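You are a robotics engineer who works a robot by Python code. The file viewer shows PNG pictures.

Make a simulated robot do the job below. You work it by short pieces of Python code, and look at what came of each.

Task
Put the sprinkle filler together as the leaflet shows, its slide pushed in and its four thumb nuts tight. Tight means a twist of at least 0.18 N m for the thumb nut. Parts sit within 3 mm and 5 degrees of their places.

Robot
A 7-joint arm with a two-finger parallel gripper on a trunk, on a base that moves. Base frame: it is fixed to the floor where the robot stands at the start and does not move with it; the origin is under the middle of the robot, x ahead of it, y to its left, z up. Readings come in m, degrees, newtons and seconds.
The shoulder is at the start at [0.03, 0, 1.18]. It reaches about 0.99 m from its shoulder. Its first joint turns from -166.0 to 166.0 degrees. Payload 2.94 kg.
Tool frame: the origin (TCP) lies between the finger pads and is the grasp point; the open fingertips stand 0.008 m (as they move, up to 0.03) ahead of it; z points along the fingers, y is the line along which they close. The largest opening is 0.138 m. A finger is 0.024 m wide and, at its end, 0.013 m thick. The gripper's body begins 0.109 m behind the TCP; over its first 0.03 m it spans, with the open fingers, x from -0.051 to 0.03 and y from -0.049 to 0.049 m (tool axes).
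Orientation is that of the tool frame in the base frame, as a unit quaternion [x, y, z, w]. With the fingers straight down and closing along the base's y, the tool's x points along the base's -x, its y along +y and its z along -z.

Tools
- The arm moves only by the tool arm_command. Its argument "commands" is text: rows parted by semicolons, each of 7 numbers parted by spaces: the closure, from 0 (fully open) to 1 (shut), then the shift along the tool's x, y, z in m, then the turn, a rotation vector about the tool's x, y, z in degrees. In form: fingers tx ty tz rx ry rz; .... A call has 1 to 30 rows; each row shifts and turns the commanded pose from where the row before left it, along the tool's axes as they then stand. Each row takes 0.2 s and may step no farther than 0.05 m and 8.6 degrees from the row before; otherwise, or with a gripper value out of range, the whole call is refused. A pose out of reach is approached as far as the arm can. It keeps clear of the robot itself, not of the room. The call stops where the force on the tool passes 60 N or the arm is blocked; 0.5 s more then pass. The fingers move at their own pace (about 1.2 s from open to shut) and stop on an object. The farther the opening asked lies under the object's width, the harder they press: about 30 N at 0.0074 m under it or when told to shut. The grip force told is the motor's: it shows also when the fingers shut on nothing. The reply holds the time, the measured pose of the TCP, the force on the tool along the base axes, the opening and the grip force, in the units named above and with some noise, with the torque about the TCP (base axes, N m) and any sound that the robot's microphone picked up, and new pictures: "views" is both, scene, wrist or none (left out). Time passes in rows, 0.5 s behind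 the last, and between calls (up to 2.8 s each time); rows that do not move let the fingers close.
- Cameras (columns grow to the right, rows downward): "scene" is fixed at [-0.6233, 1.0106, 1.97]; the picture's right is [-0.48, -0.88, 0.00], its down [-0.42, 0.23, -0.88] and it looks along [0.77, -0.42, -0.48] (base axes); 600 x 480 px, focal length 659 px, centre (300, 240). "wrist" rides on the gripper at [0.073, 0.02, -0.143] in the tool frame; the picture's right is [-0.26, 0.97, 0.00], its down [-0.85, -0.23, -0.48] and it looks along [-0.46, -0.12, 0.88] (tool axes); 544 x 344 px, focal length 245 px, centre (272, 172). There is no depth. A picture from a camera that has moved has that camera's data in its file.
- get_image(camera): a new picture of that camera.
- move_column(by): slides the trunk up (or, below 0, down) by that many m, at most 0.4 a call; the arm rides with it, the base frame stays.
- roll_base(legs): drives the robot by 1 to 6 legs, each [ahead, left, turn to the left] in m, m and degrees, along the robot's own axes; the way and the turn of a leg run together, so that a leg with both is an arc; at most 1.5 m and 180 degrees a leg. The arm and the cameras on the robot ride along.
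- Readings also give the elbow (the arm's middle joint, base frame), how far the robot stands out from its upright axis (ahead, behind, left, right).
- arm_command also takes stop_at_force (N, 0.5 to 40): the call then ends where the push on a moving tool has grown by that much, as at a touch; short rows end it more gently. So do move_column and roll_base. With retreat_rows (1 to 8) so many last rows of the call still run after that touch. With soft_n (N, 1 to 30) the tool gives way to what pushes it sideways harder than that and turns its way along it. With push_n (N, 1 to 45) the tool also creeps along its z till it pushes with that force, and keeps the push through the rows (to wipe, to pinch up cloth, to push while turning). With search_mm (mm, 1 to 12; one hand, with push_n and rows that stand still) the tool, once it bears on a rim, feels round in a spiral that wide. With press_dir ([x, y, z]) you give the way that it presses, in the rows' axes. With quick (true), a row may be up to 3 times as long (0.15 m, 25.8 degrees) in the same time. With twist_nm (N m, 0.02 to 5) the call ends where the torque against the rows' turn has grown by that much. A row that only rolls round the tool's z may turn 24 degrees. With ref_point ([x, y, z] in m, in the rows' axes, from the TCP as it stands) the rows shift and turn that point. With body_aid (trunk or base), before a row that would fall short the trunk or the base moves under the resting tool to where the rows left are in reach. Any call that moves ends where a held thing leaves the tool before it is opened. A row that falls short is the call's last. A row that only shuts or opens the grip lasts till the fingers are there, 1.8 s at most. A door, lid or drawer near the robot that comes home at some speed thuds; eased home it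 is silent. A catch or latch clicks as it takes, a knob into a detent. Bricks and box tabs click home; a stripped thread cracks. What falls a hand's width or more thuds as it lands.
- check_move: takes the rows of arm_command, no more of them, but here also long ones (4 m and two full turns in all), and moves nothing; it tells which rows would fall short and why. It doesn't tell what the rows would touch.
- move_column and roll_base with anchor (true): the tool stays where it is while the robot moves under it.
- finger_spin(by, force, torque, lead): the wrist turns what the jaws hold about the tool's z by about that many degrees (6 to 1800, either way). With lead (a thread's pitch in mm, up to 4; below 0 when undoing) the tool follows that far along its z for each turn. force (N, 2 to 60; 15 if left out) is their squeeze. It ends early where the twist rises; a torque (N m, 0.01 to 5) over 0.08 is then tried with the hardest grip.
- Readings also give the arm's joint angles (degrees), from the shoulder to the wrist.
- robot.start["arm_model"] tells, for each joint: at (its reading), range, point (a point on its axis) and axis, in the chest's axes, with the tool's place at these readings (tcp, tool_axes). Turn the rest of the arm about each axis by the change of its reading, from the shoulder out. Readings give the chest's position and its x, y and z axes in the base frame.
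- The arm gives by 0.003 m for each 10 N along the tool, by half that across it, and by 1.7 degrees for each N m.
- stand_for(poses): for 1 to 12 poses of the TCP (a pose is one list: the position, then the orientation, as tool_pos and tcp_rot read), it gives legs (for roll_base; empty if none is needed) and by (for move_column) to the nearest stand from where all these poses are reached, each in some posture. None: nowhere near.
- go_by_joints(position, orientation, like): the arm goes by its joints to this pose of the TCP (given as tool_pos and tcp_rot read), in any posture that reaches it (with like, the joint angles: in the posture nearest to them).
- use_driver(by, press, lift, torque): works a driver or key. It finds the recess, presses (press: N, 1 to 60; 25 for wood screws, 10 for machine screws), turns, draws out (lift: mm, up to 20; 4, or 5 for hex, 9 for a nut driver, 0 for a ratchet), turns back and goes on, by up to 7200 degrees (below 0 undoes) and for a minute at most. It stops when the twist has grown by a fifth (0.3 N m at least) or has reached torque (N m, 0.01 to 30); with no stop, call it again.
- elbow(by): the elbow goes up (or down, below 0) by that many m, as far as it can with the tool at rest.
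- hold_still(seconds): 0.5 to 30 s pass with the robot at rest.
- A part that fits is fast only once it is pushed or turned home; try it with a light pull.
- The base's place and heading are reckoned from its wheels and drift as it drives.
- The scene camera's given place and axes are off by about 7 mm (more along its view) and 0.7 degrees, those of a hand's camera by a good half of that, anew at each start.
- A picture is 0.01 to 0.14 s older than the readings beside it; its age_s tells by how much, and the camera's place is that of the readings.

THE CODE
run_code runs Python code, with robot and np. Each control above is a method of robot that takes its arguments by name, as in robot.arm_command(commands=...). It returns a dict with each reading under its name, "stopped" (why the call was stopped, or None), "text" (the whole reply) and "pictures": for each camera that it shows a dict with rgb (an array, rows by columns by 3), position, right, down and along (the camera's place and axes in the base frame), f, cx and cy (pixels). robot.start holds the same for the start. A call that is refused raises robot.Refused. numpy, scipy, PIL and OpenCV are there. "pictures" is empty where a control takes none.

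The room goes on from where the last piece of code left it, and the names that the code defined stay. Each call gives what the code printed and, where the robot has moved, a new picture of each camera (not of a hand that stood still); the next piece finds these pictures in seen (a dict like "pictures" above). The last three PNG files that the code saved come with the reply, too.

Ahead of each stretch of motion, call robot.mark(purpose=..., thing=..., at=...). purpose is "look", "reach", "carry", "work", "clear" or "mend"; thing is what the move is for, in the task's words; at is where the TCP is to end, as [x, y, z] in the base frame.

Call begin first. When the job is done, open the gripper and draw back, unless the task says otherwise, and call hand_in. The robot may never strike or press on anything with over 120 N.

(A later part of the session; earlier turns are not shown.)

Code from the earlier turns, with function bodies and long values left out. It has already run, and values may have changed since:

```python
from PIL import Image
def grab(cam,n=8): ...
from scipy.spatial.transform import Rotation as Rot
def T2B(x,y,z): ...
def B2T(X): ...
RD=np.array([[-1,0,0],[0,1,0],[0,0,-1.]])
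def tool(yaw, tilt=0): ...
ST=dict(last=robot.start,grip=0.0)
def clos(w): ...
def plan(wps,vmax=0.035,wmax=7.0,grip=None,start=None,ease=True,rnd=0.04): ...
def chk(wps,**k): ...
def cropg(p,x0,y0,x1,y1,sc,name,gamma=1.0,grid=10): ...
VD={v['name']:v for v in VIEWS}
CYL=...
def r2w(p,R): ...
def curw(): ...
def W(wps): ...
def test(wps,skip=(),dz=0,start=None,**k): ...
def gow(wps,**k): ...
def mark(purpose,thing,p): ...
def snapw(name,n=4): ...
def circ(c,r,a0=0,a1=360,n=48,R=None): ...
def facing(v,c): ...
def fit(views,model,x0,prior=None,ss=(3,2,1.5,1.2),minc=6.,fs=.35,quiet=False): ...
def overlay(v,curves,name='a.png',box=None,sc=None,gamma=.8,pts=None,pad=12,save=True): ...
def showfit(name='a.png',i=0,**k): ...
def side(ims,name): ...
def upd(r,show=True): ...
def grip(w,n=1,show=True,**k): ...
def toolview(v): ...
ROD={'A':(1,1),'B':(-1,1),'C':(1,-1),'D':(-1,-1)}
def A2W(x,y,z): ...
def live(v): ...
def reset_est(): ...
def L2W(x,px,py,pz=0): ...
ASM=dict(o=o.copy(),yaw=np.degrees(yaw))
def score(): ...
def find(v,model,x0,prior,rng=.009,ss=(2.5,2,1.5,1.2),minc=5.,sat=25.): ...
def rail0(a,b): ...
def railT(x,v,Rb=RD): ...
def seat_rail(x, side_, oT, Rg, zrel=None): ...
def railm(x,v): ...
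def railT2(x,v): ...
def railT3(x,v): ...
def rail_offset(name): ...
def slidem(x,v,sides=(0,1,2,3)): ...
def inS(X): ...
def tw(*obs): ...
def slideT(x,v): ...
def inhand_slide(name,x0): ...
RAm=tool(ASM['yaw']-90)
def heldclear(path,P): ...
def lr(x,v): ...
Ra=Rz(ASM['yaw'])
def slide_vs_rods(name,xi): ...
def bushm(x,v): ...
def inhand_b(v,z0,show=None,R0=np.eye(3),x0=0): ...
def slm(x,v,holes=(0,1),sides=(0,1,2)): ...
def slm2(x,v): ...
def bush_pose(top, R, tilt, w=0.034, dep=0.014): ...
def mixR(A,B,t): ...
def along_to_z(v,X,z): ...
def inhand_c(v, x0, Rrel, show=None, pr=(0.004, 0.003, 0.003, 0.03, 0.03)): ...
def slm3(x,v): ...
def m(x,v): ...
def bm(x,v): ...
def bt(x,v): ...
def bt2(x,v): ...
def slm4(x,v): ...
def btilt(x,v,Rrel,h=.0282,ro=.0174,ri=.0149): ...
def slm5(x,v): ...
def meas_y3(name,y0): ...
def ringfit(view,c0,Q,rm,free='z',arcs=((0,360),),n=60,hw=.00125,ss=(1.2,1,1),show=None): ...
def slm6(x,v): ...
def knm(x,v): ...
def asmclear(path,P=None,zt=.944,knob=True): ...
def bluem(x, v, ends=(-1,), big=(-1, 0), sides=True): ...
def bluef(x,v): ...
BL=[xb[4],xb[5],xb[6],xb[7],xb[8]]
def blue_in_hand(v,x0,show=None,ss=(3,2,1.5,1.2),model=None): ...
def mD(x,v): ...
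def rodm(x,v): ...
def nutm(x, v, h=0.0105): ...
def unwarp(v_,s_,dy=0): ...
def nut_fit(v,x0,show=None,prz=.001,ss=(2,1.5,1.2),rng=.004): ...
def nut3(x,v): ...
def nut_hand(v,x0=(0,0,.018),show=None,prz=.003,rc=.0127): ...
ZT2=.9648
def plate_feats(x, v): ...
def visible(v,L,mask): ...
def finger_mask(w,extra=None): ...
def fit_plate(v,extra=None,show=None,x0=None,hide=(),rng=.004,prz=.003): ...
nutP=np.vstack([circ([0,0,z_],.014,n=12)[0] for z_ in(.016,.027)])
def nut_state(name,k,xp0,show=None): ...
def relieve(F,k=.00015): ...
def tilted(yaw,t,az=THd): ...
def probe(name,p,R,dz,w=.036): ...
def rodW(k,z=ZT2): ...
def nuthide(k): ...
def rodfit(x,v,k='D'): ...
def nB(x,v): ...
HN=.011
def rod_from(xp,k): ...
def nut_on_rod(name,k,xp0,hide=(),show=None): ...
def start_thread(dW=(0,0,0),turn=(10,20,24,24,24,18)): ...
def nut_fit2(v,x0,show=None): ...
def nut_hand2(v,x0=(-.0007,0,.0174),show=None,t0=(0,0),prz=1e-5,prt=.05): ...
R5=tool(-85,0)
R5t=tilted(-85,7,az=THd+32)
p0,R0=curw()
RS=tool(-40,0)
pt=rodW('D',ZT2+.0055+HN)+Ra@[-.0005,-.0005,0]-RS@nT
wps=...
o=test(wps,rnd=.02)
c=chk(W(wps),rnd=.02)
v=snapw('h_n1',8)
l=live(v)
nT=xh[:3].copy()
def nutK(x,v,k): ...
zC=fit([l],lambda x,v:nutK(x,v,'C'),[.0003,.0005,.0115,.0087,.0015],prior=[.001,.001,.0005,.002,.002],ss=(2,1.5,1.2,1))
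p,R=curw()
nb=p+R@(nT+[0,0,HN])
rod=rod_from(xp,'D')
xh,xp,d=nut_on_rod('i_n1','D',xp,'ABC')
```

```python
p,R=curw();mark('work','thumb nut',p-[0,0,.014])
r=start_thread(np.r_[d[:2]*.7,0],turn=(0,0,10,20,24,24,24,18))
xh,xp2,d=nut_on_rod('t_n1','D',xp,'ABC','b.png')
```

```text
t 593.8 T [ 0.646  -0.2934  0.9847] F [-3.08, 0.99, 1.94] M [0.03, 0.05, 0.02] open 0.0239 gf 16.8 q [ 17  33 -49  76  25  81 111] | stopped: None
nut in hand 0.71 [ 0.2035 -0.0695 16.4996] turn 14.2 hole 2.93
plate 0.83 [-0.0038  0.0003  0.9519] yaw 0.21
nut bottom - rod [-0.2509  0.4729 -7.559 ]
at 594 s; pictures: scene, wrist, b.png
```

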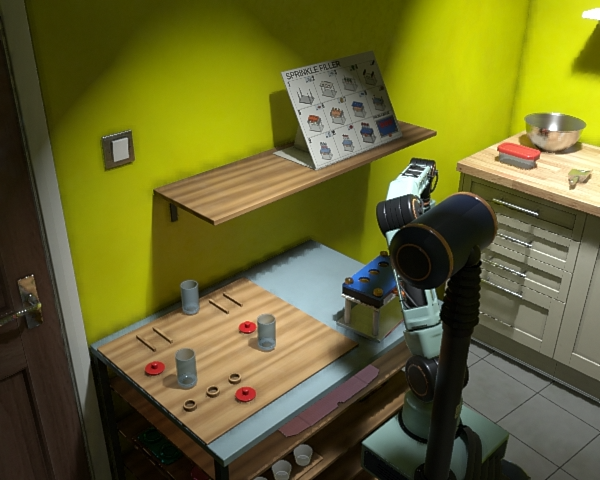

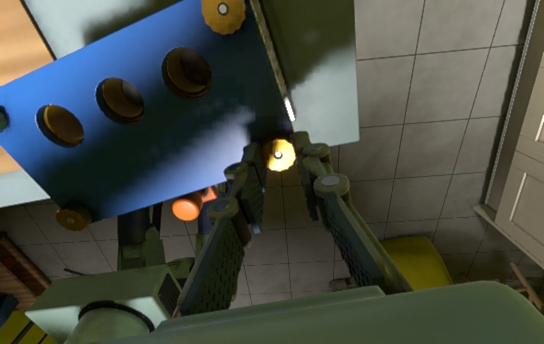

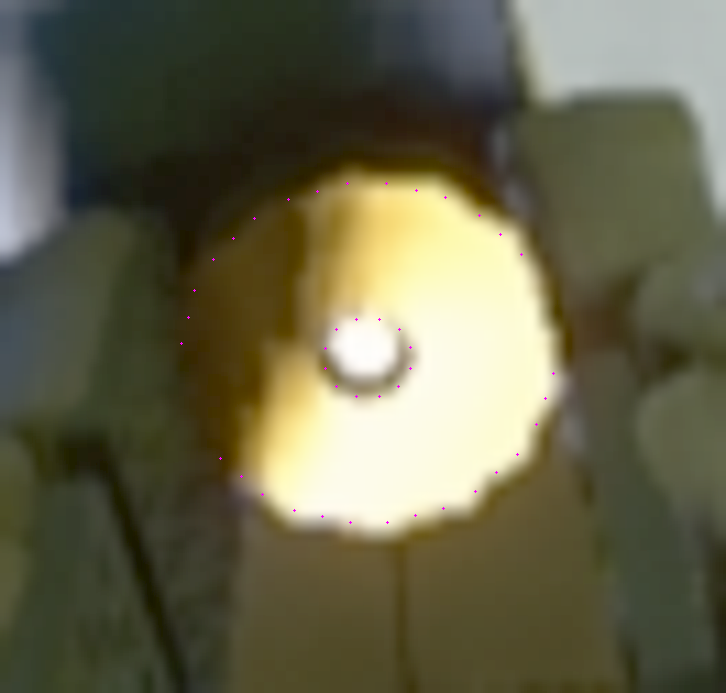

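```python
tot=0
for i in range(3):
    r=upd(robot.finger_spin(by=1800 if i==0 else 720,force=15,torque=.26,lead=1.0 if i==0 else .5));reset_est();ST['grip']=clos(r['opening']);tot+=r['fingers rolled']
    if r['stopped'] or tot>1800: break
print(tot)
xh,xp2,d=nut_on_rod('t_n1b','D',xp2,'ABC','b.png')
```

```text
t 658.6 T [ 0.6471 -0.2933  0.9802] F [0.0, 0.06, -0.09] M [0.03, 0.02, -0.02] open 0.036 gf 0.2 q [ 14  35 -53  77  28  82 170] | stopped: None
    fingers rolled: 1140.0 | strokes: 7
t 689.8 T [ 0.6479 -0.2928  0.9801] F [0.17, -0.27, 0.02] M [-0.01, -0.01, 0.01] open 0.0369 gf 0.1 q [ 28  29 -30  77  14  78  66] | stopped: the twist at the wrist rose to the torque asked for
    fingers rolled: 300.0 | strokes: 4
1440.0
nut in hand 0.89 [-1.3011 -0.486  16.4999] turn 5.4 hole 2.82
plate 0.81 [-0.0028 -0.0007  0.9536] yaw 0.14
nut bottom - rod [ -0.6615   0.0216 -13.5706]
at 690 s; pictures: scene, wrist, b.png
```

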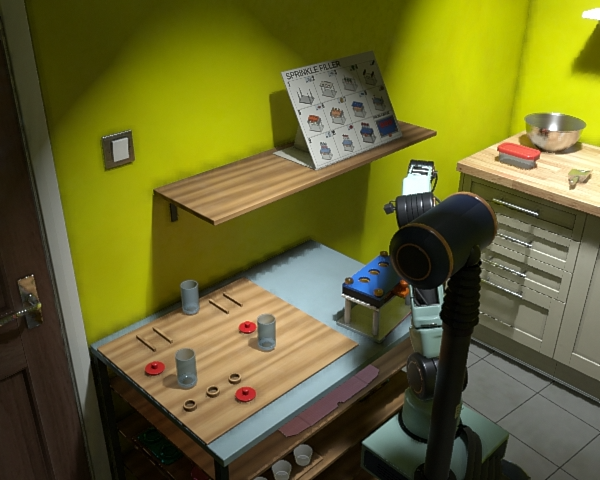

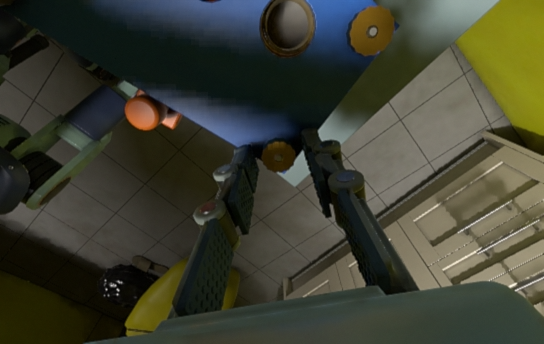

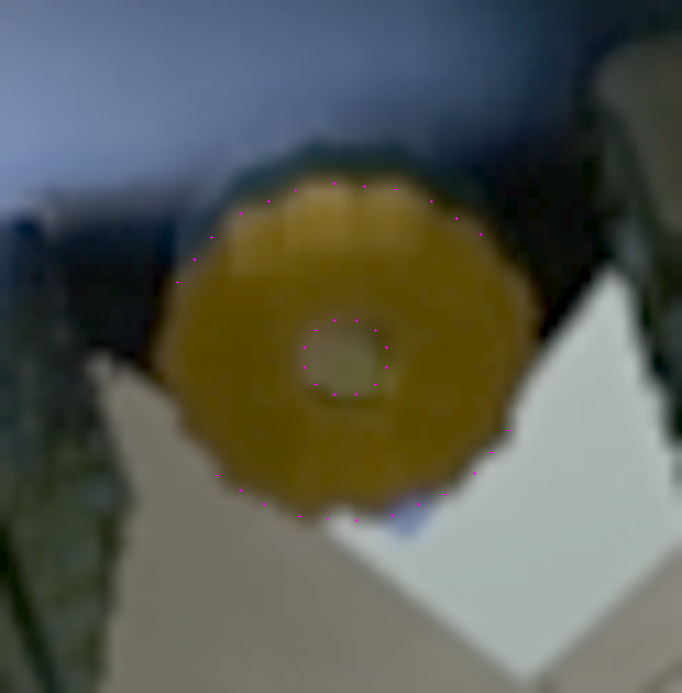

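```python
CYL['D']=(*CYL['D'][:2],.013,.9645)
def cr(nm,x0,y0,x1,y1,sc,g=.8):
    im=np.array(Image.fromarray(VD[nm]['rgb'][y0:y1,x0:x1]).resize(((x1-x0)*sc,(y1-y0)*sc),Image.BICUBIC));return (255*(im/255.)**g).astype(np.uint8)
side([cr('y3h',430,15,544,195,5),cr('y1h',400,70,544,215,5)],'a.png')
side([cr('n4d',80,0,280,135,4),cr('g_y2',245,160,335,290,5)],'b.png')
s=grab('scene',8);cropg(s,130,260,300,420,6,'c.png')
```

```text
at 690 s; pictures: a.png, b.png, c.png
```

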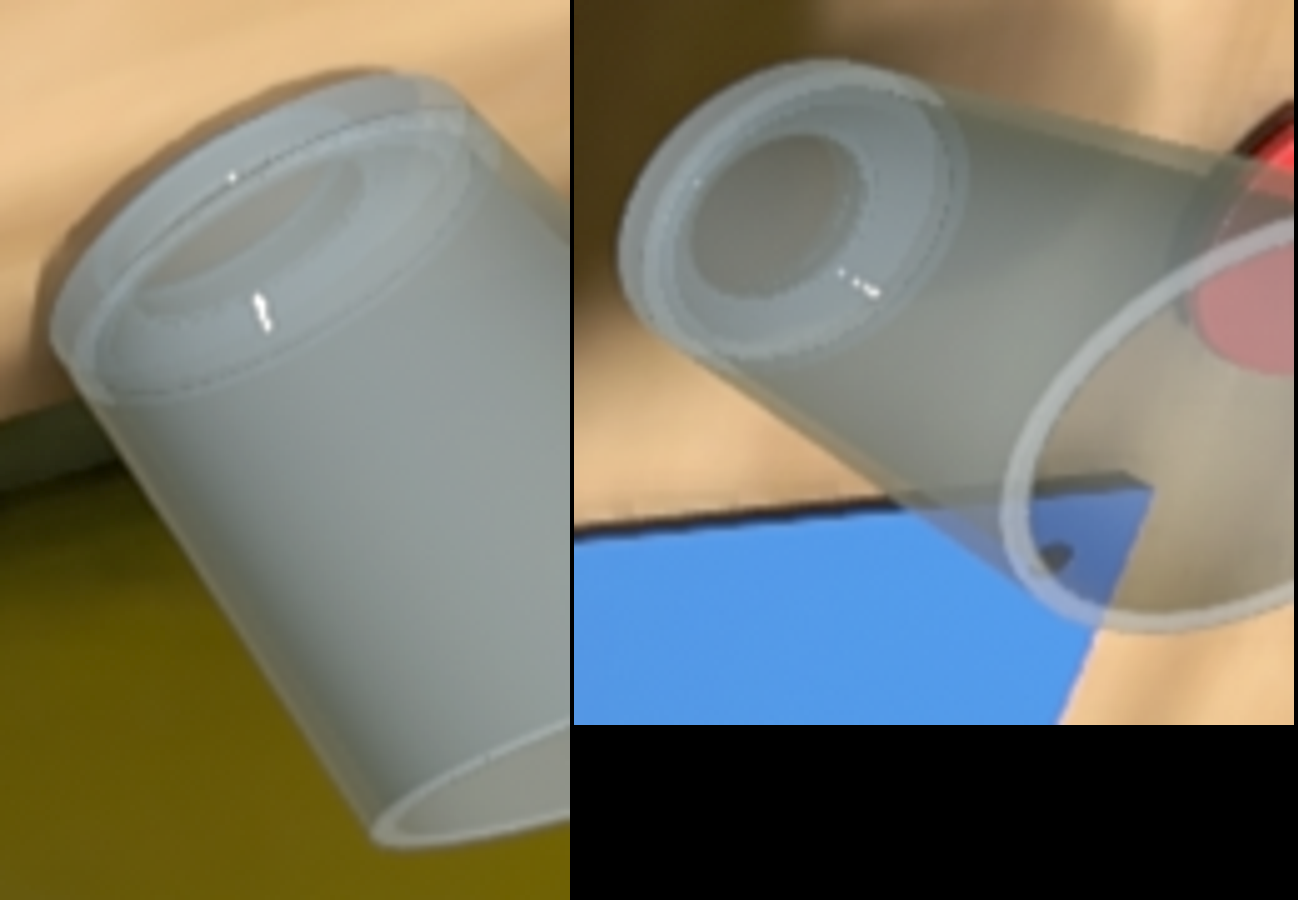

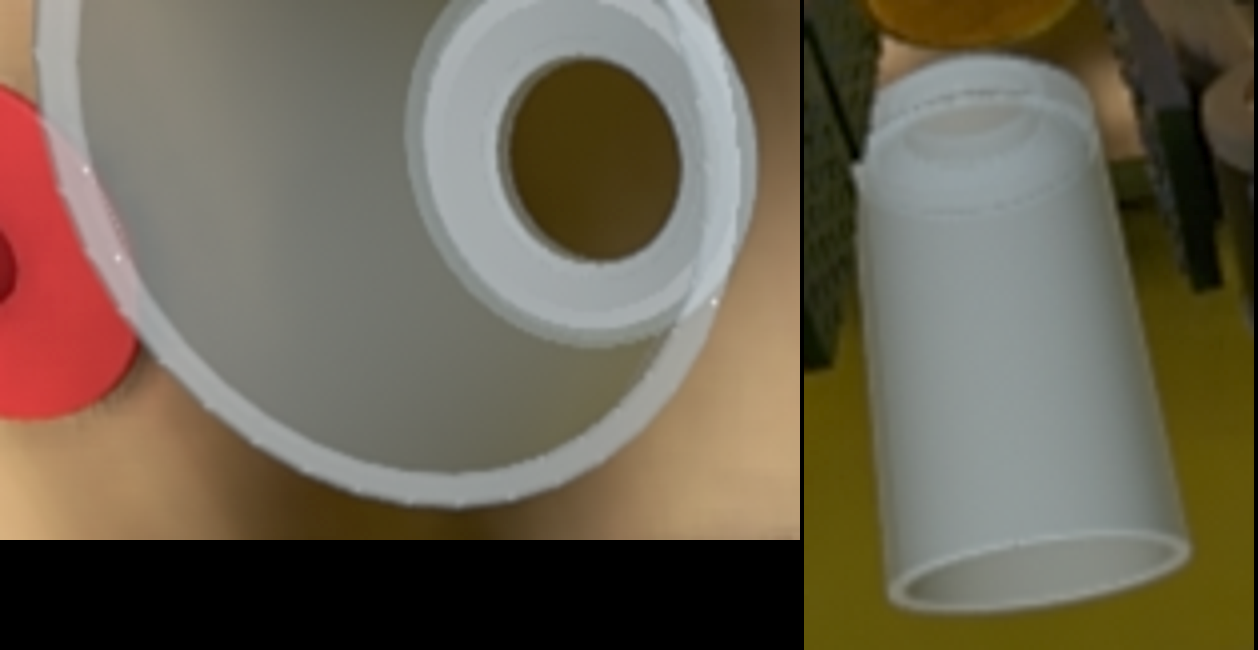

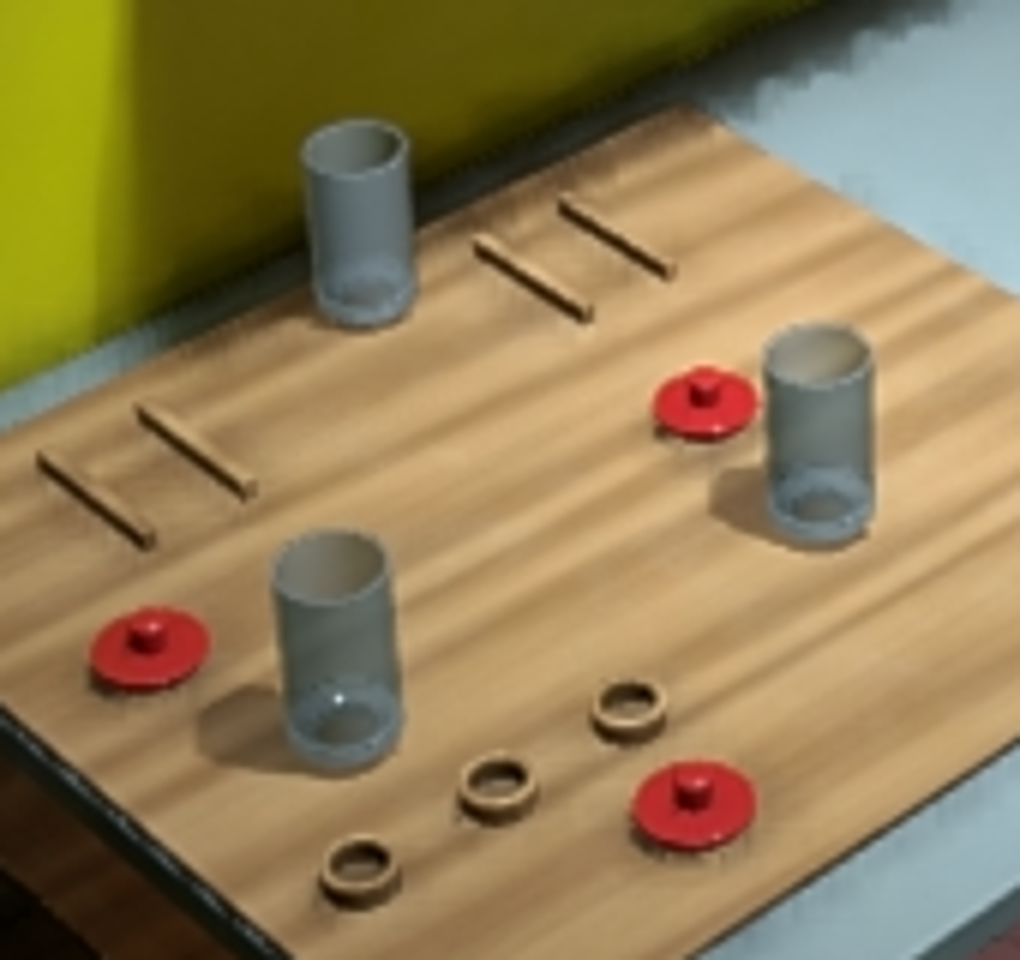

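```python
def tubem(x,v):
    # x: xy, z top, outer r, wall, z of body's bottom, throat r, throat z top, throat z bottom
    c=lambda z:np.r_[x[:2],z];f=facing(v,c(0))
    return [circ(c(x[2]),x[3],n=48),circ(c(x[2]),x[3]-x[4],n=48),circ(c(x[5]),x[3],f-70,f+70,24),circ(c(x[7]),x[6],f-80,f+80,16),circ(c(x[8]),x[6],f+110,f+250,16)]
for nm,c0 in (('n4d',(.7914,.157)),('n4h',(.7914,.157)),('y1h',(.7914,.157)),('g_y2',(1.0785,.203))):
    ll=live(VD[nm]);z,sc=find(ll,tubem,[*T2B(*c0,0)[:2],.9045,.0245,.002,.817,.0145,.820,.812],[.005,.005,.001,.001,.001,.003,.002,.003,.003],ss=(3,2,1.5,1.2),minc=3,rng=.005);print(nm,'%.2f'%sc,B2T(np.r_[z[:2],0])[:2],z[2:])
    showfit({'n4d':'a.png','n4h':'d.png','y1h':'b.png','g_y2':'c.png'}[nm],pad=6)
```

```text
n4d 0.43 [0.7922 0.1572] [0.9058 0.0242 0.0027 0.8135 0.0146 0.8111 0.8123]
n4h 0.65 [0.7911 0.1564] [0.9044 0.0258 0.0027 0.8189 0.0141 0.8165 0.8178]
y1h 0.61 [0.7893 0.1545] [0.9048 0.0256 0.0027 0.8174 0.014  0.8179 0.8125]
g_y2 0.80 [1.0805 0.202 ] [0.9059 0.0253 0.     0.8173 0.0138 0.8167 0.8111]
at 690 s; pictures: d.png, b.png, c.png
```

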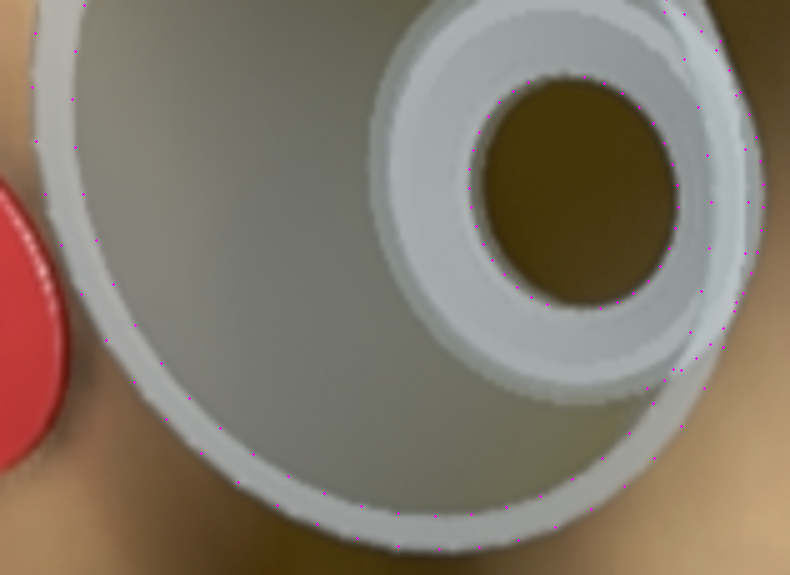

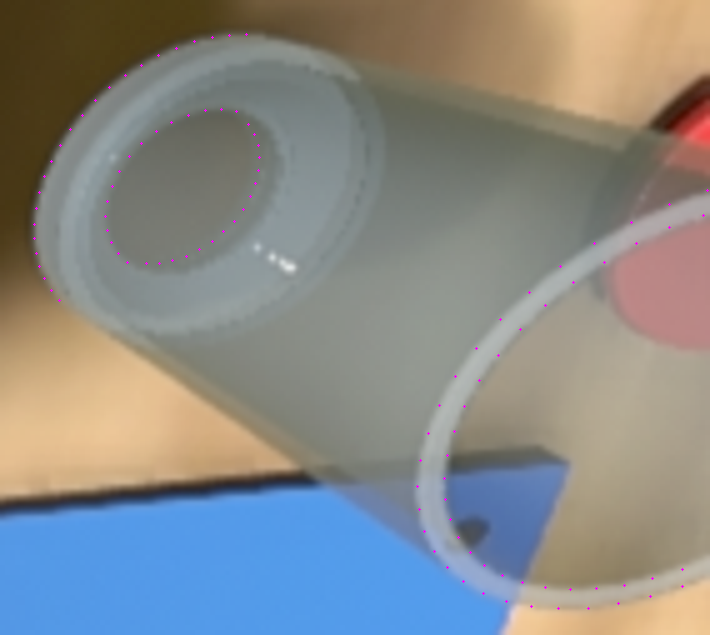

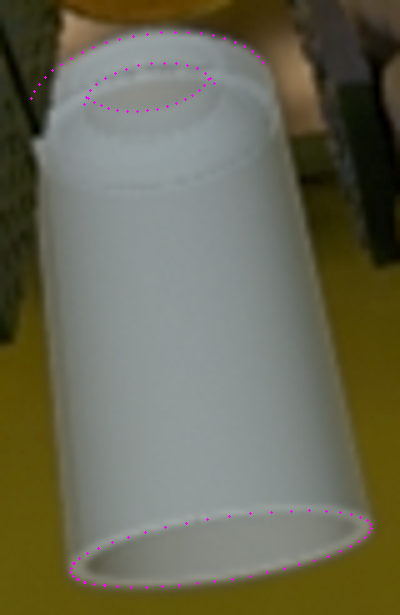

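```python
for k in('t1','t2','t3'): CYL[k]=(*CYL[k][:2],.0255,.905)
T2_=T2B(.7905,.1562,.905)
ph=np.r_[T2_[:2],.905+.008+.026]
p0,R0=curw()
wps=[(p0+[0,0,.04],R0,clos(.037)),(T2B(.70,-.05,1.025),mixR(R0,RAm,.7),clos(.06)),(np.r_[ph[:2],.975]+T2B(-.01,-.02,0),RAm,clos(.068)),(ph,RAm,clos(.068))]
o=test(wps,rnd=.025);c=chk(W(wps),rnd=.025);asmclear(plan(wps,start=(p0,R0),rnd=.025)[0][2:],zt=.965)
assert o[:,0].min()>.02 and 'every row' in c['text']
mark('reach','clear tube',np.r_[T2_[:2],.907])
r=gow(wps,rnd=.025)
v=snapw('t2h',8);l=live(v)
def tube_top(x,v):
    c=np.array(x[:3]);f=facing(v,c)
    return [circ(c,x[3],n=56),circ(c,x[3]-x[4],n=56),circ(c-[0,0,x[5]],x[3],f-65,f+65,24)]
x,sc=find(l,tube_top,[*T2_,.0255,.0025,.0877],[.005,.005,.002,.001,.001,.001],ss=(3,2,1.5,1.2),minc=3,rng=.005);print('%.2f'%sc,B2T(x[:3]),x[3:]);showfit('a.png',pad=12)
```

```text
18 rows; min shelf 0.042 wall 0.298  ikerr 0.0000  q4min 72 q6 69..83
near: [((0.0041, 0), 'D'), ((0.0104, 17), 't2')]
18 rows: every row is in reach
{'asm': (0.0267, 0), 'knob': (0.0465, 1)}
t 693.8 T [0.7959 0.1579 0.9374] F [0.2, -0.2, 0.4] M [0.01, 0.0, 0.04] open 0.0685 gf 0.1 q [-12  25  -9  87   4  69  84] | stopped: None
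    innov T mm [ 3.  -0.2 -1.5] deg [ 0.11  0.03 -0.17]
0.68 [0.7881 0.1564 0.9051] [0.0243 0.0001 0.088 ]
at 694 s; pictures: scene, wrist, a.png
```

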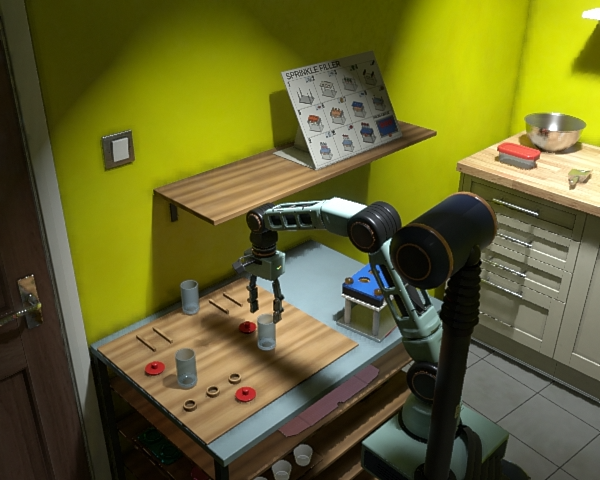

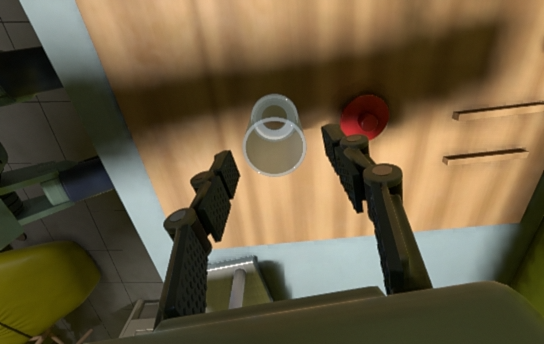

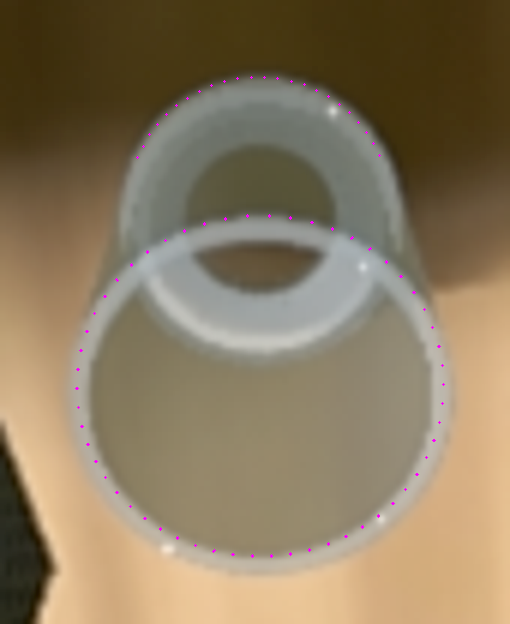

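```python
TB=dict(ro=.0255,wall=.0027,hb=.0877,rt=.014,h=.0932)
def tube_geo(c,Q,v,ro=None,side_gap=0,hb=None,rt=None):
    ro=ro or TB['ro'];hb=hb or TB['hb'];rt=rt or TB['rt'];d=Q.T@(v['position']-c);f=np.degrees(np.arctan2(d[1],d[0]));up=Q[:,2]
    arcs=((f-90+side_gap,f+90-side_gap),(f+90+side_gap,f+270-side_gap))
    return [circ(c,r_,a,b,26,R=Q) for r_ in(ro,ro-TB['wall']) for a,b in arcs]+[circ(c-up*hb,ro,f-70,f+70,30,R=Q),circ(c-up*hb,rt,f-70,f+70,20,R=Q)]
best=[]
for dy in (-.002,-.001,0):
    z=fit([l],lambda x,v:tube_geo(np.array(x[:3]),np.eye(3),v,ro=x[3],hb=x[4],rt=x[5]),[*(x[:3]+T2B(0,dy,0)),.0255,.0877,.014],prior=[.005,.005,.002,.0005,.002,.0005],ss=(1.5,1.2,1),minc=3,quiet=True);best.append((score(),z,ST['fit']))
sc,z,ST['fit']=max(best,key=lambda t:t[0]);print('%.2f'%sc,B2T(z[:3]),z[3:]);showfit('a.png',pad=12)
p,R=curw();print(R.T@(z[:3]-p)*1e3)
```

```text
0.92 [0.7879 0.1548 0.9053] [0.0255 0.0889 0.0138]
[-0.8548 -3.3715 33.3377]
at 694 s; pictures: a.png
```

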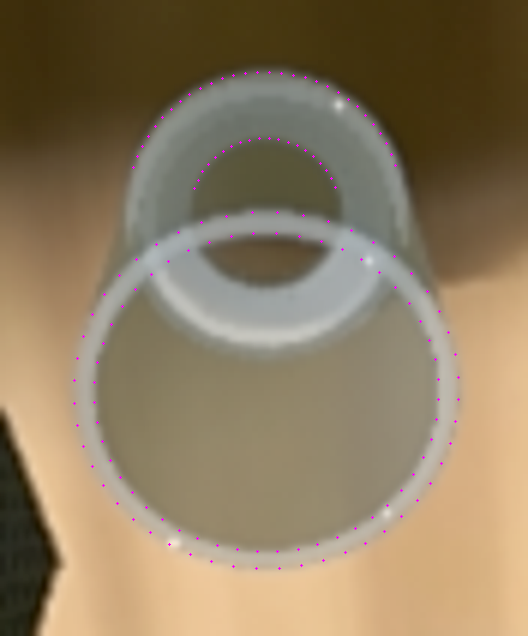

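```python
TB.update(hb=.0885,rt=.0138)
T2_=z[:3].copy();pg=T2_-RAm@np.array([-.0005,0,.002])
r=gow([(pg+[0,0,.022],RAm,clos(.066)),(pg,RAm,clos(.064))],vmax=.015,rnd=.005)
r=grip(.045)
def tube_hand(v,x0,show=None,Rrel=RD.T,ss=(2.5,2,1.5,1.2,1),prt=.01,gap=28):
    tv=toolview(v);m=lambda x,v:tube_geo(np.array(x[:3]),Rot.from_rotvec([x[3],x[4],0]).as_matrix()@Rrel,v,side_gap=gap)
    x=fit([tv],m,x0,prior=[.003,.002,.003,prt,prt],ss=ss,minc=3);Q=Rot.from_rotvec([x[3],x[4],0]).as_matrix()@Rrel
    b=x[:3]-Q[:,2]*TB['h'];print('%.2f top'%score(),x[:3]*1e3,'tilt',np.degrees(x[3:]),'foot',b*1e3)
    if show: showfit(show,pad=14)
    return x,b
v=snapw('g_t2',8);xh,bT=tube_hand(v,[-.0005,0,.002,0,0],'a.png',ss=(1.8,1.5,1.2,1))
```

```text
t 695.4 T [0.7909 0.1564 0.9075] F [-0.5, 0.2, -0.2] M [0.02, 0.03, 0.04] open 0.0642 gf 0.1 q [-12  25  -9  91   4  64  84] | stopped: None
    innov T mm [ 1.  -0.9  0.1] deg [ 0.19  0.14 -0.16]
t 696.2 T [0.7908 0.1566 0.9077] F [0.32, 0.08, 0.15] M [0.01, -0.02, 0.0] open 0.0505 gf 17.6 q [-12  25  -9  91   4  64  84] | stopped: None
fit n=153/154 med 0.11 px 0.92 top [ 0.1279 -0.6327  2.1383] tilt [-0.7856 -0.0421] foot [ 0.0594  0.6452 95.3295]
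at 696 s; pictures: scene, wrist, a.png
```

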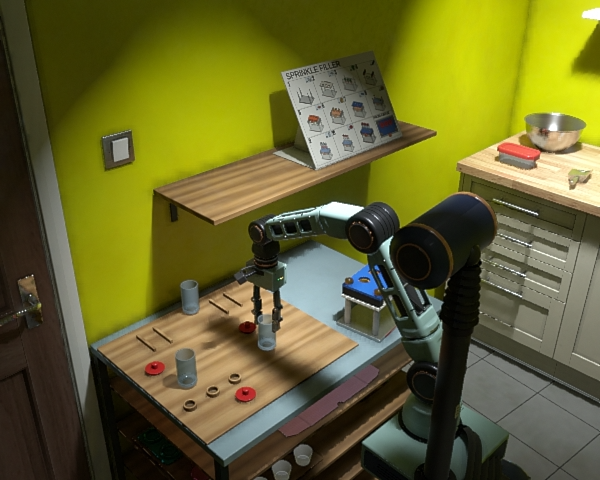

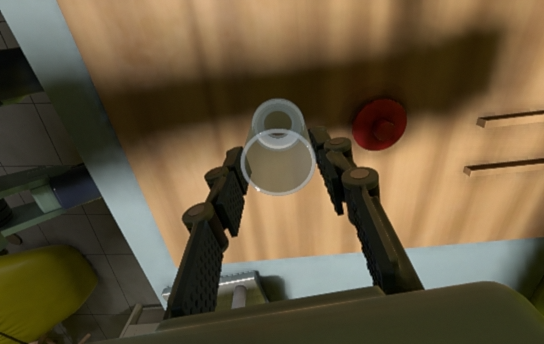

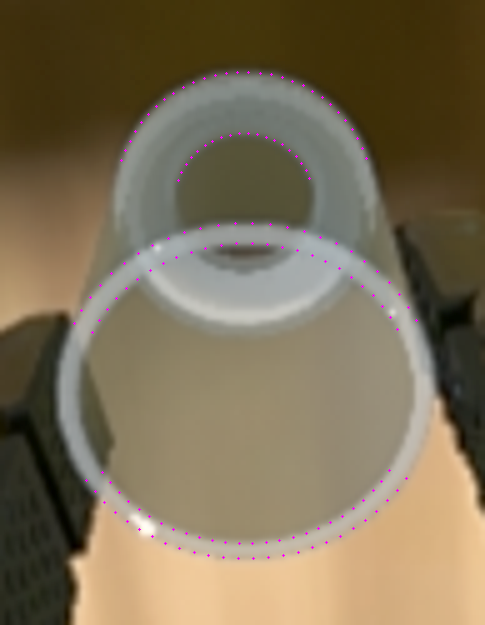

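```python
CYL.pop('t2',None);ZP=.9525
def holeW(k,z=ZP): return A2W(.0241-.0018,k*.055-.0002,z)
def tubeP(xh,bT,Rrel=RD.T): return np.vstack([circ(xh[:3]+(bT-xh[:3])*t,.0255,n=16,R=Rrel)[0] for t in(0,.3,.6,1)])
pt=holeW(-1,ZP+.005)-RAm@bT
p0,R0=curw()
wps=[(p0+T2B(-.005,0,.05),RAm),(T2B(.745,.02,1.075),RAm),(np.r_[pt[:2],1.08]+Ra@[0,.01,0],RAm),(pt,RAm)]
o=test(wps,rnd=.02);c=chk(W(wps),rnd=.02);path=plan(wps,start=(p0,R0),rnd=.02)[0];heldclear(path,tubeP(xh,bT));asmclear(path,tubeP(xh,bT),zt=ZP)
assert o[:,0].min()>.02 and 'every row' in c['text']
mark('carry','clear tube',pt-[0,0,.0105])
r=gow(wps,rnd=.02)
def tube_state(name,k,xh0,xp0=None,hide=(),show=True,Rrel=RD.T,gap=28):
    v=snapw(name,8);xh,bT=tube_hand(v,xh0,'b.png' if show else None,Rrel,ss=(1.8,1.5,1.2,1),gap=gap)
    H=[nuthide(j) for j in 'ABCD']+[np.vstack([circ(holeW(j,z_),.027,n=16)[0] for z_ in(ZP,ZP+.089)]) for j in hide]
    xp=fit_plate(v,tubeP(xh,bT,Rrel),'a.png' if show else None,x0=xp0,hide=H)
    p,R=curw();hole=L2W(xp,BL[4],k*.055);d=hole-(p+R@bT);print('hole - foot',Ra.T@d*1e3,'lean',np.degrees(Ra.T@R@(xh[:3]-bT)/TB['h'])[:2]);return xh,bT,xp,d
xh,bT,xp,d=tube_state('h_t2',-1,xh)
```

```text
17 rows; min shelf 0.045 wall 0.302  ikerr 0.0000  q4min 61 q6 66..93
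near: []
17 rows: every row is in reach
held near: [((0.0112, 16), 'C'), ((0.0169, 9), 'A')]
{'asm': (0.005, 16), 'knob': (0.0799, 15)}
t 700.0 T [ 0.7124 -0.2418  1.0531] F [-0.3, 0.7, -1.0] M [0.0, 0.03, 0.03] open 0.0505 gf 17.1 q [ 26  29 -22  62  10  90  37] | stopped: None
    innov T mm [ 1.3 -0.1  0.1] deg [-0.12  0.09 -0.14]
fit n=154/154 med 0.10 px 0.94 top [ 0.0074 -0.6337  2.6921] tilt [-0.8801 -0.1045] foot [-0.1625  0.7978 95.8809]
plate 0.72 [-0.0021 -0.0009  0.9545] yaw 0.19
hole - foot [-0.4739 -0.3199 -2.5077] lean [-0.8427  0.1257]
at 700 s; pictures: scene, wrist, b.png, a.png
```

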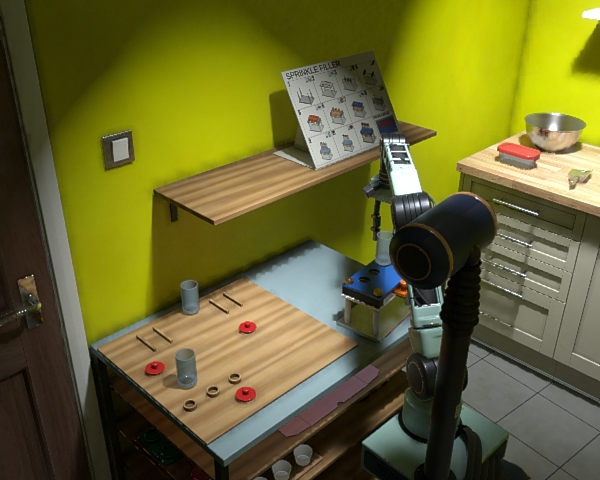

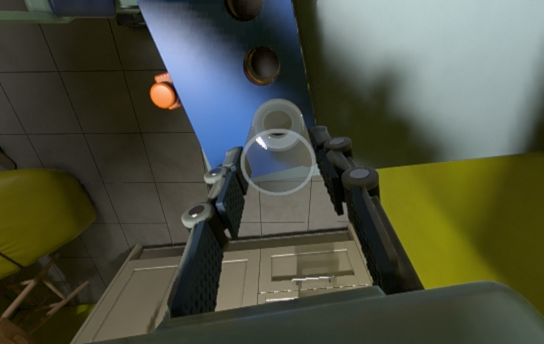

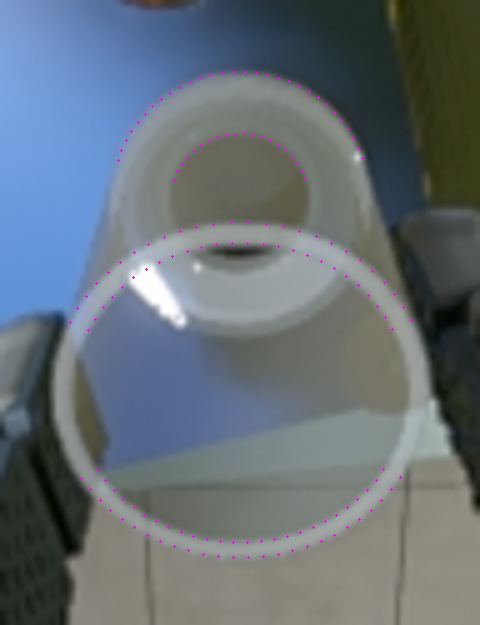

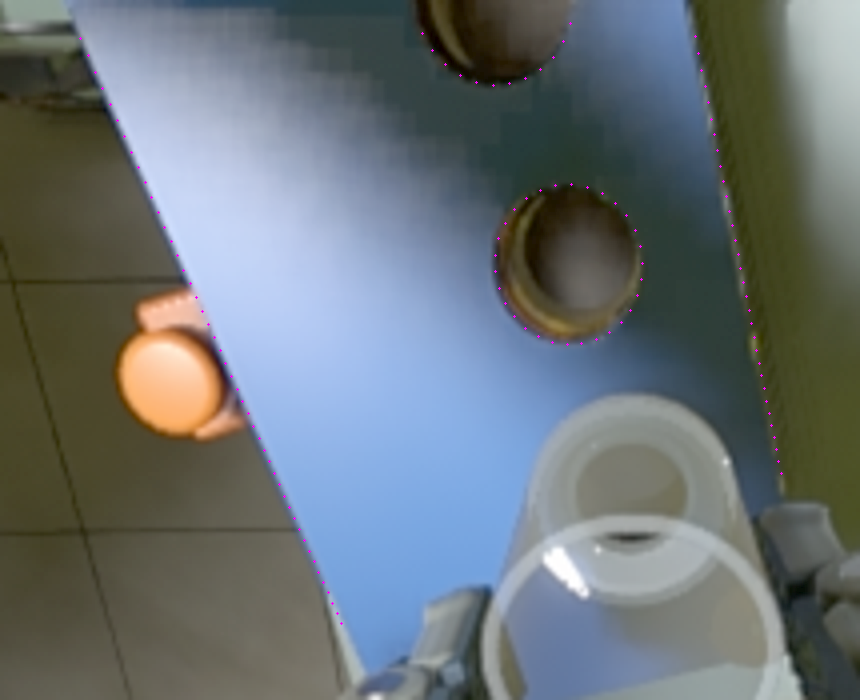

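```python
p,R=curw();pa=p+np.r_[d[:2],-.001];pe=p+np.r_[d[:2],d[2]-.0085]
r=gow([(pa,R),(pe,R)],vmax=.0018,stop_at_force=4,rnd=.0003)
xh,bT,xp,d=tube_state('i_t2',-1,xh,xp,show=False)
```

```text
t 701.9 T [ 0.7106 -0.241   1.0482] F [1.0, 0.3, -0.1] M [0.0, -0.01, 0.0] open 0.0505 gf 17.7 q [ 26  29 -22  64  10  89  36] | stopped: stopped in row 7: the force on the tool changed by as much as was asked; the commanded pose now lies on the row's line, as far along as the tool got
    innov T mm [0.  1.2 0. ] deg [-0.05 -0.04 -0.1 ]
fit n=154/154 med 0.11 px 0.95 top [ 0.0044 -0.6169  2.677 ] tilt [-0.8491 -0.0767] foot [-0.1204  0.7641 95.8666]
plate 0.86 [-0.0018 -0.0017  0.9525] yaw 0.14
hole - foot [ 0.1674 -1.0359  0.028 ] lean [-0.8153  0.1117]
at 702 s; pictures: scene, wrist
```

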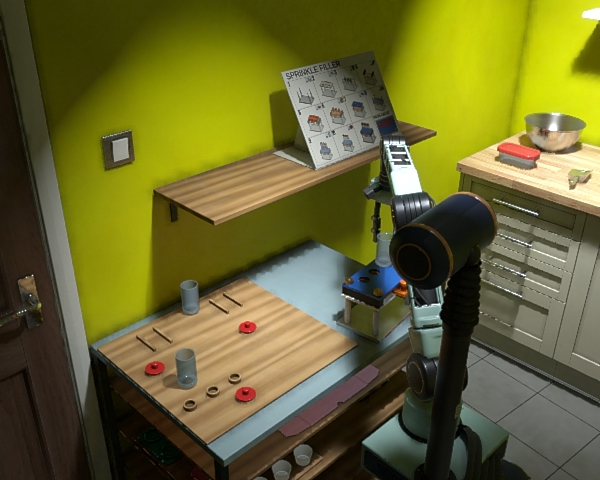

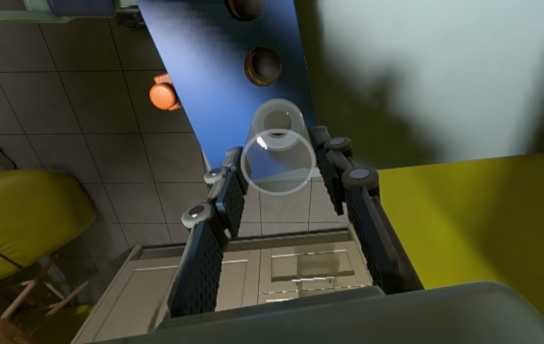

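```python
v=snapw('i_t2b',16);l=live(v)
xp=fit_plate(v,tubeP(xh,bT),'a.png',x0=xp,hide=[nuthide(j) for j in 'ABCD'])
for nm in ('h_t2','i_t2'):
    x_=fit_plate(VD[nm],tubeP(xh,bT),x0=xp,hide=[nuthide(j) for j in 'ABCD']);pp,RR=r2w(VD[nm]['tp'],VD[nm]['tR']);print(nm,Ra.T@(L2W(x_,BL[4],-.055)-pp-RR@bT)*1e3)
p,R=curw();hole=L2W(xp,BL[4],-.055);print(Ra.T@(hole-p-R@bT)*1e3)
def enh(v,box,sc=12,lo=1,hi=99):
    x0,y0,x1,y1=box;im=v['rgb'][y0:y1,x0:x1].astype(float);a,b=np.percentile(im,lo),np.percentile(im,hi);d=dict(v);d['rgb']=np.clip((v['rgb']-a)/(b-a)*255,0,255).astype(np.uint8);return d
le=enh(l,(255,102,300,128),lo=3,hi=97)
side([overlay(le,[circ(hole,BL[3],n=36)],box=(248,94,310,156),sc=11,save=False,gamma=1),overlay(enh(live(VD['g_t2']),(255,102,300,128),lo=3,hi=97),[circ(hole,.001,n=3)],box=(248,94,310,156),sc=11,save=False,gamma=1)],'b.png')
s=grab('scene',10);cropg(s,355,215,415,295,11,'c.png')
```

```text
plate 0.83 [-0.0018 -0.0017  0.9525] yaw 0.12
plate 0.72 [-0.002  -0.0009  0.9545] yaw 0.16
h_t2 [-0.439  -0.384  -2.4543]
plate 0.85 [-0.0018 -0.0017  0.9525] yaw 0.13
i_t2 [ 0.1717 -1.0497  0.0485]
[ 0.1598 -1.055   0.0519]
at 702 s; pictures: a.png, b.png, c.png
```

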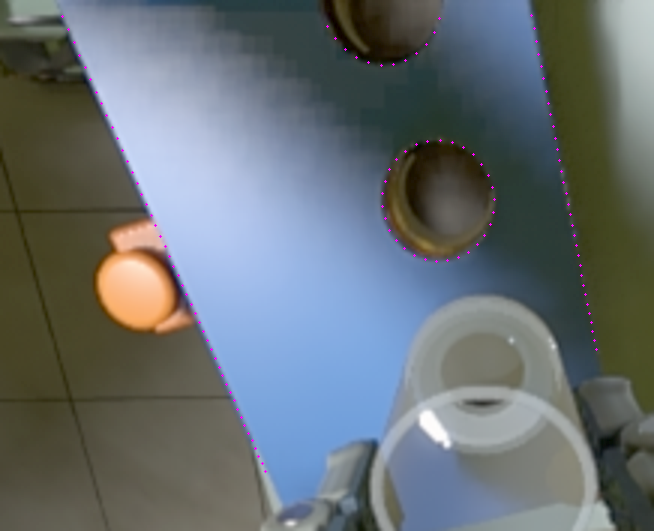

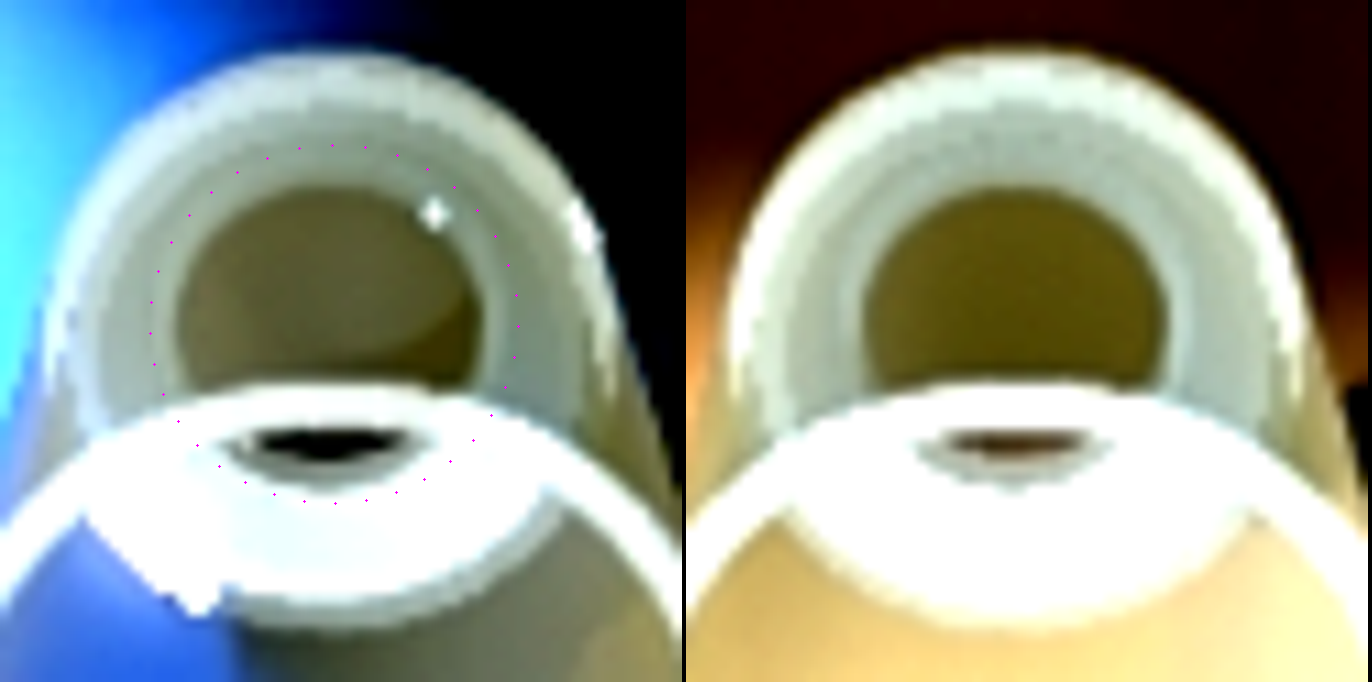

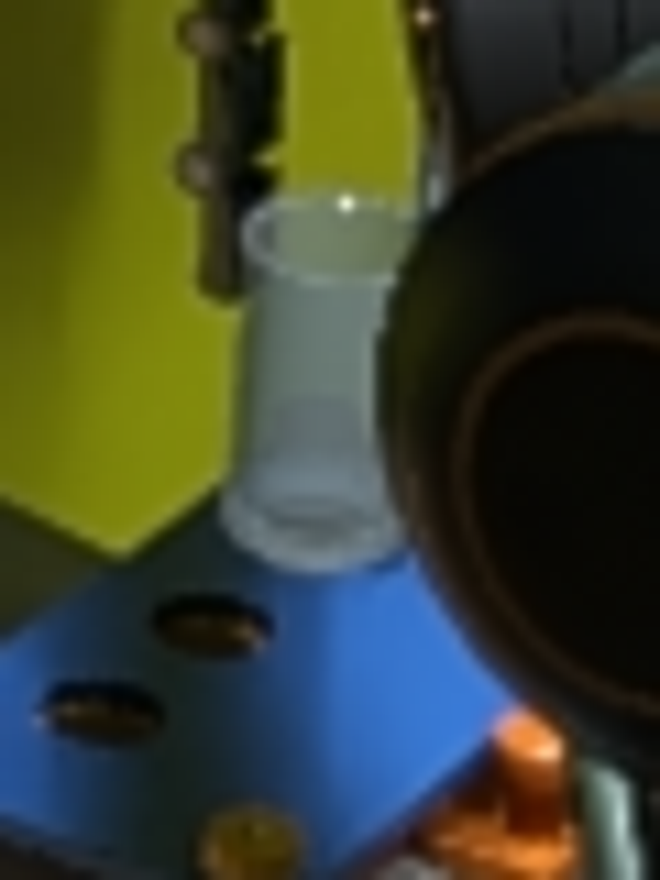

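```python
d=hole-p-R@bT
pa=p+np.r_[d[:2]*1.1,.0003];pe=pa-[0,0,.009]
r=gow([(pa,R)],vmax=.003,ease=False,tail=1)
xh,bT,xp,d=tube_state('i_t2c',-1,xh,xp,show=False)
p,R=curw();pa=p+np.r_[d[:2]*.7,-.0005]
r=gow([(pa,R),(pa-[0,0,.009],R)],vmax=.0018,stop_at_force=4,rnd=.0003)
xh,bT,xp,d=tube_state('i_t2d',-1,xh,xp,show=False)
```

```text
t 702.3 T [ 0.7123 -0.2414  1.0481] F [-0.9, 0.2, -1.2] M [-0.01, 0.03, 0.02] open 0.0505 gf 17.7 q [ 26  29 -22  63  10  89  36] | stopped: None
    innov T mm [ 1.   1.2 -0.6] deg [-0.04  0.04 -0.11]
fit n=153/154 med 0.10 px 0.95 top [ 0.0138 -0.6249  2.6752] tilt [-0.8443 -0.0864] foot [-0.1268  0.7484 95.865 ]
plate 0.79 [-0.0023 -0.002   0.9529] yaw 0.02
hole - foot [-0.6173 -0.2089  0.1707] lean [-0.8079  0.1226]
t 704.8 T [ 0.7106 -0.2428  1.0404] F [0.0, 0.5, -0.4] M [0.02, 0.06, -0.02] open 0.0505 gf 17.4 q [ 26  29 -22  65  10  88  36] | stopped: stopped in row 8: the force on the tool changed by as much as was asked; the commanded pose now lies on the row's line, as far along as the tool got
    innov T mm [0.6 0.7 0. ] deg [-0.12 -0.02 -0.04]
fit n=152/154 med 0.10 px 0.94 top [-0.0241 -0.6127  2.7119] tilt [-0.8263 -0.0448] foot [-0.0969  0.7313 95.9022]
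plate 0.82 [-0.002  -0.0015  0.9524] yaw 0.15
hole - foot [0.1364 0.308  7.1611] lean [-0.7847  0.1019]
at 705 s; pictures: scene, wrist
```

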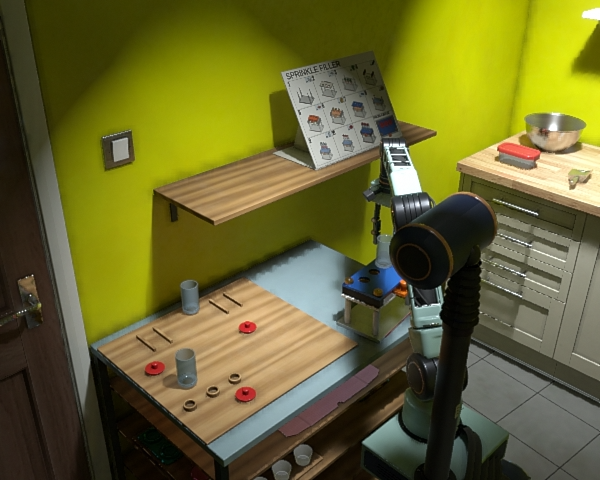

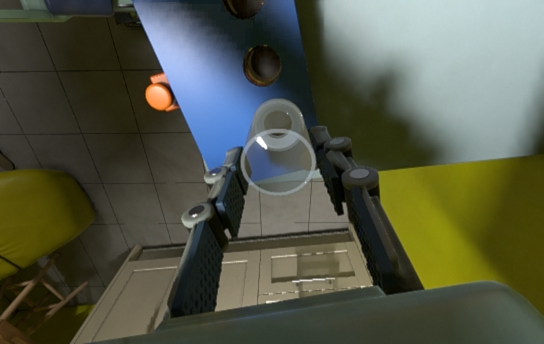

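```python
p,R=curw();mark('work','clear tube',p-[0,0,.001])
r=gow([(p-[0,0,.005],R)],vmax=.0015,stop_at_force=8,ease=False)
xh,bT,xp,d=tube_state('i_t2e',-1,xh,xp,show=False)
p,R=curw();mark('clear','clear tube',p+[0,0,.04])
r=grip(.066)
xh2,bT2,xp,d=tube_state('d_t2',-1,xh,xp,gap=0)
p,R=curw();print('top over plate',(p+R@xh2[:3])[2]-xp[2])
```

```text
t 706.2 T [ 0.7107 -0.2427  1.0399] F [-0.4, 0.8, -0.4] M [0.0, 0.0, -0.03] open 0.0499 gf 17.6 q [ 26  29 -22  65  10  88  36] | stopped: stopped in row 4: the force on the tool changed by as much as was asked; the commanded pose now lies on the row's line, as far along as the tool got
    innov T mm [0.5 0.6 0. ] deg [-0.06 -0.1  -0.04]
fit n=153/154 med 0.08 px 0.96 top [-0.2258 -0.3653  2.4205] tilt [-0.2265  0.233 ] foot [ 0.1532  0.0031 95.619 ]
plate 0.86 [-0.002  -0.0016  0.9525] yaw 0.16
hole - foot [ 0.8159 -0.0243  7.4479] lean [-0.1952 -0.1629]
t 707.0 T [ 0.7107 -0.2427  1.04  ] F [-0.01, -0.02, -0.17] M [-0.03, -0.02, 0.0] open 0.0656 gf 0.1 q [ 26  29 -22  65  10  88  36] | stopped: None
fit n=146/154 med 0.14 px 0.94 top [-0.0819 -0.41    2.3642] tilt [-0.1645  0.0533] foot [ 0.0048 -0.1424 95.5638]
plate 0.87 [-0.002  -0.0015  0.9524] yaw 0.16
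hole - foot [0.9333 0.1917 7.3266] lean [-0.133   0.0167]
top over plate 0.08587316775971121
at 707 s; pictures: scene, wrist, b.png, a.png
```

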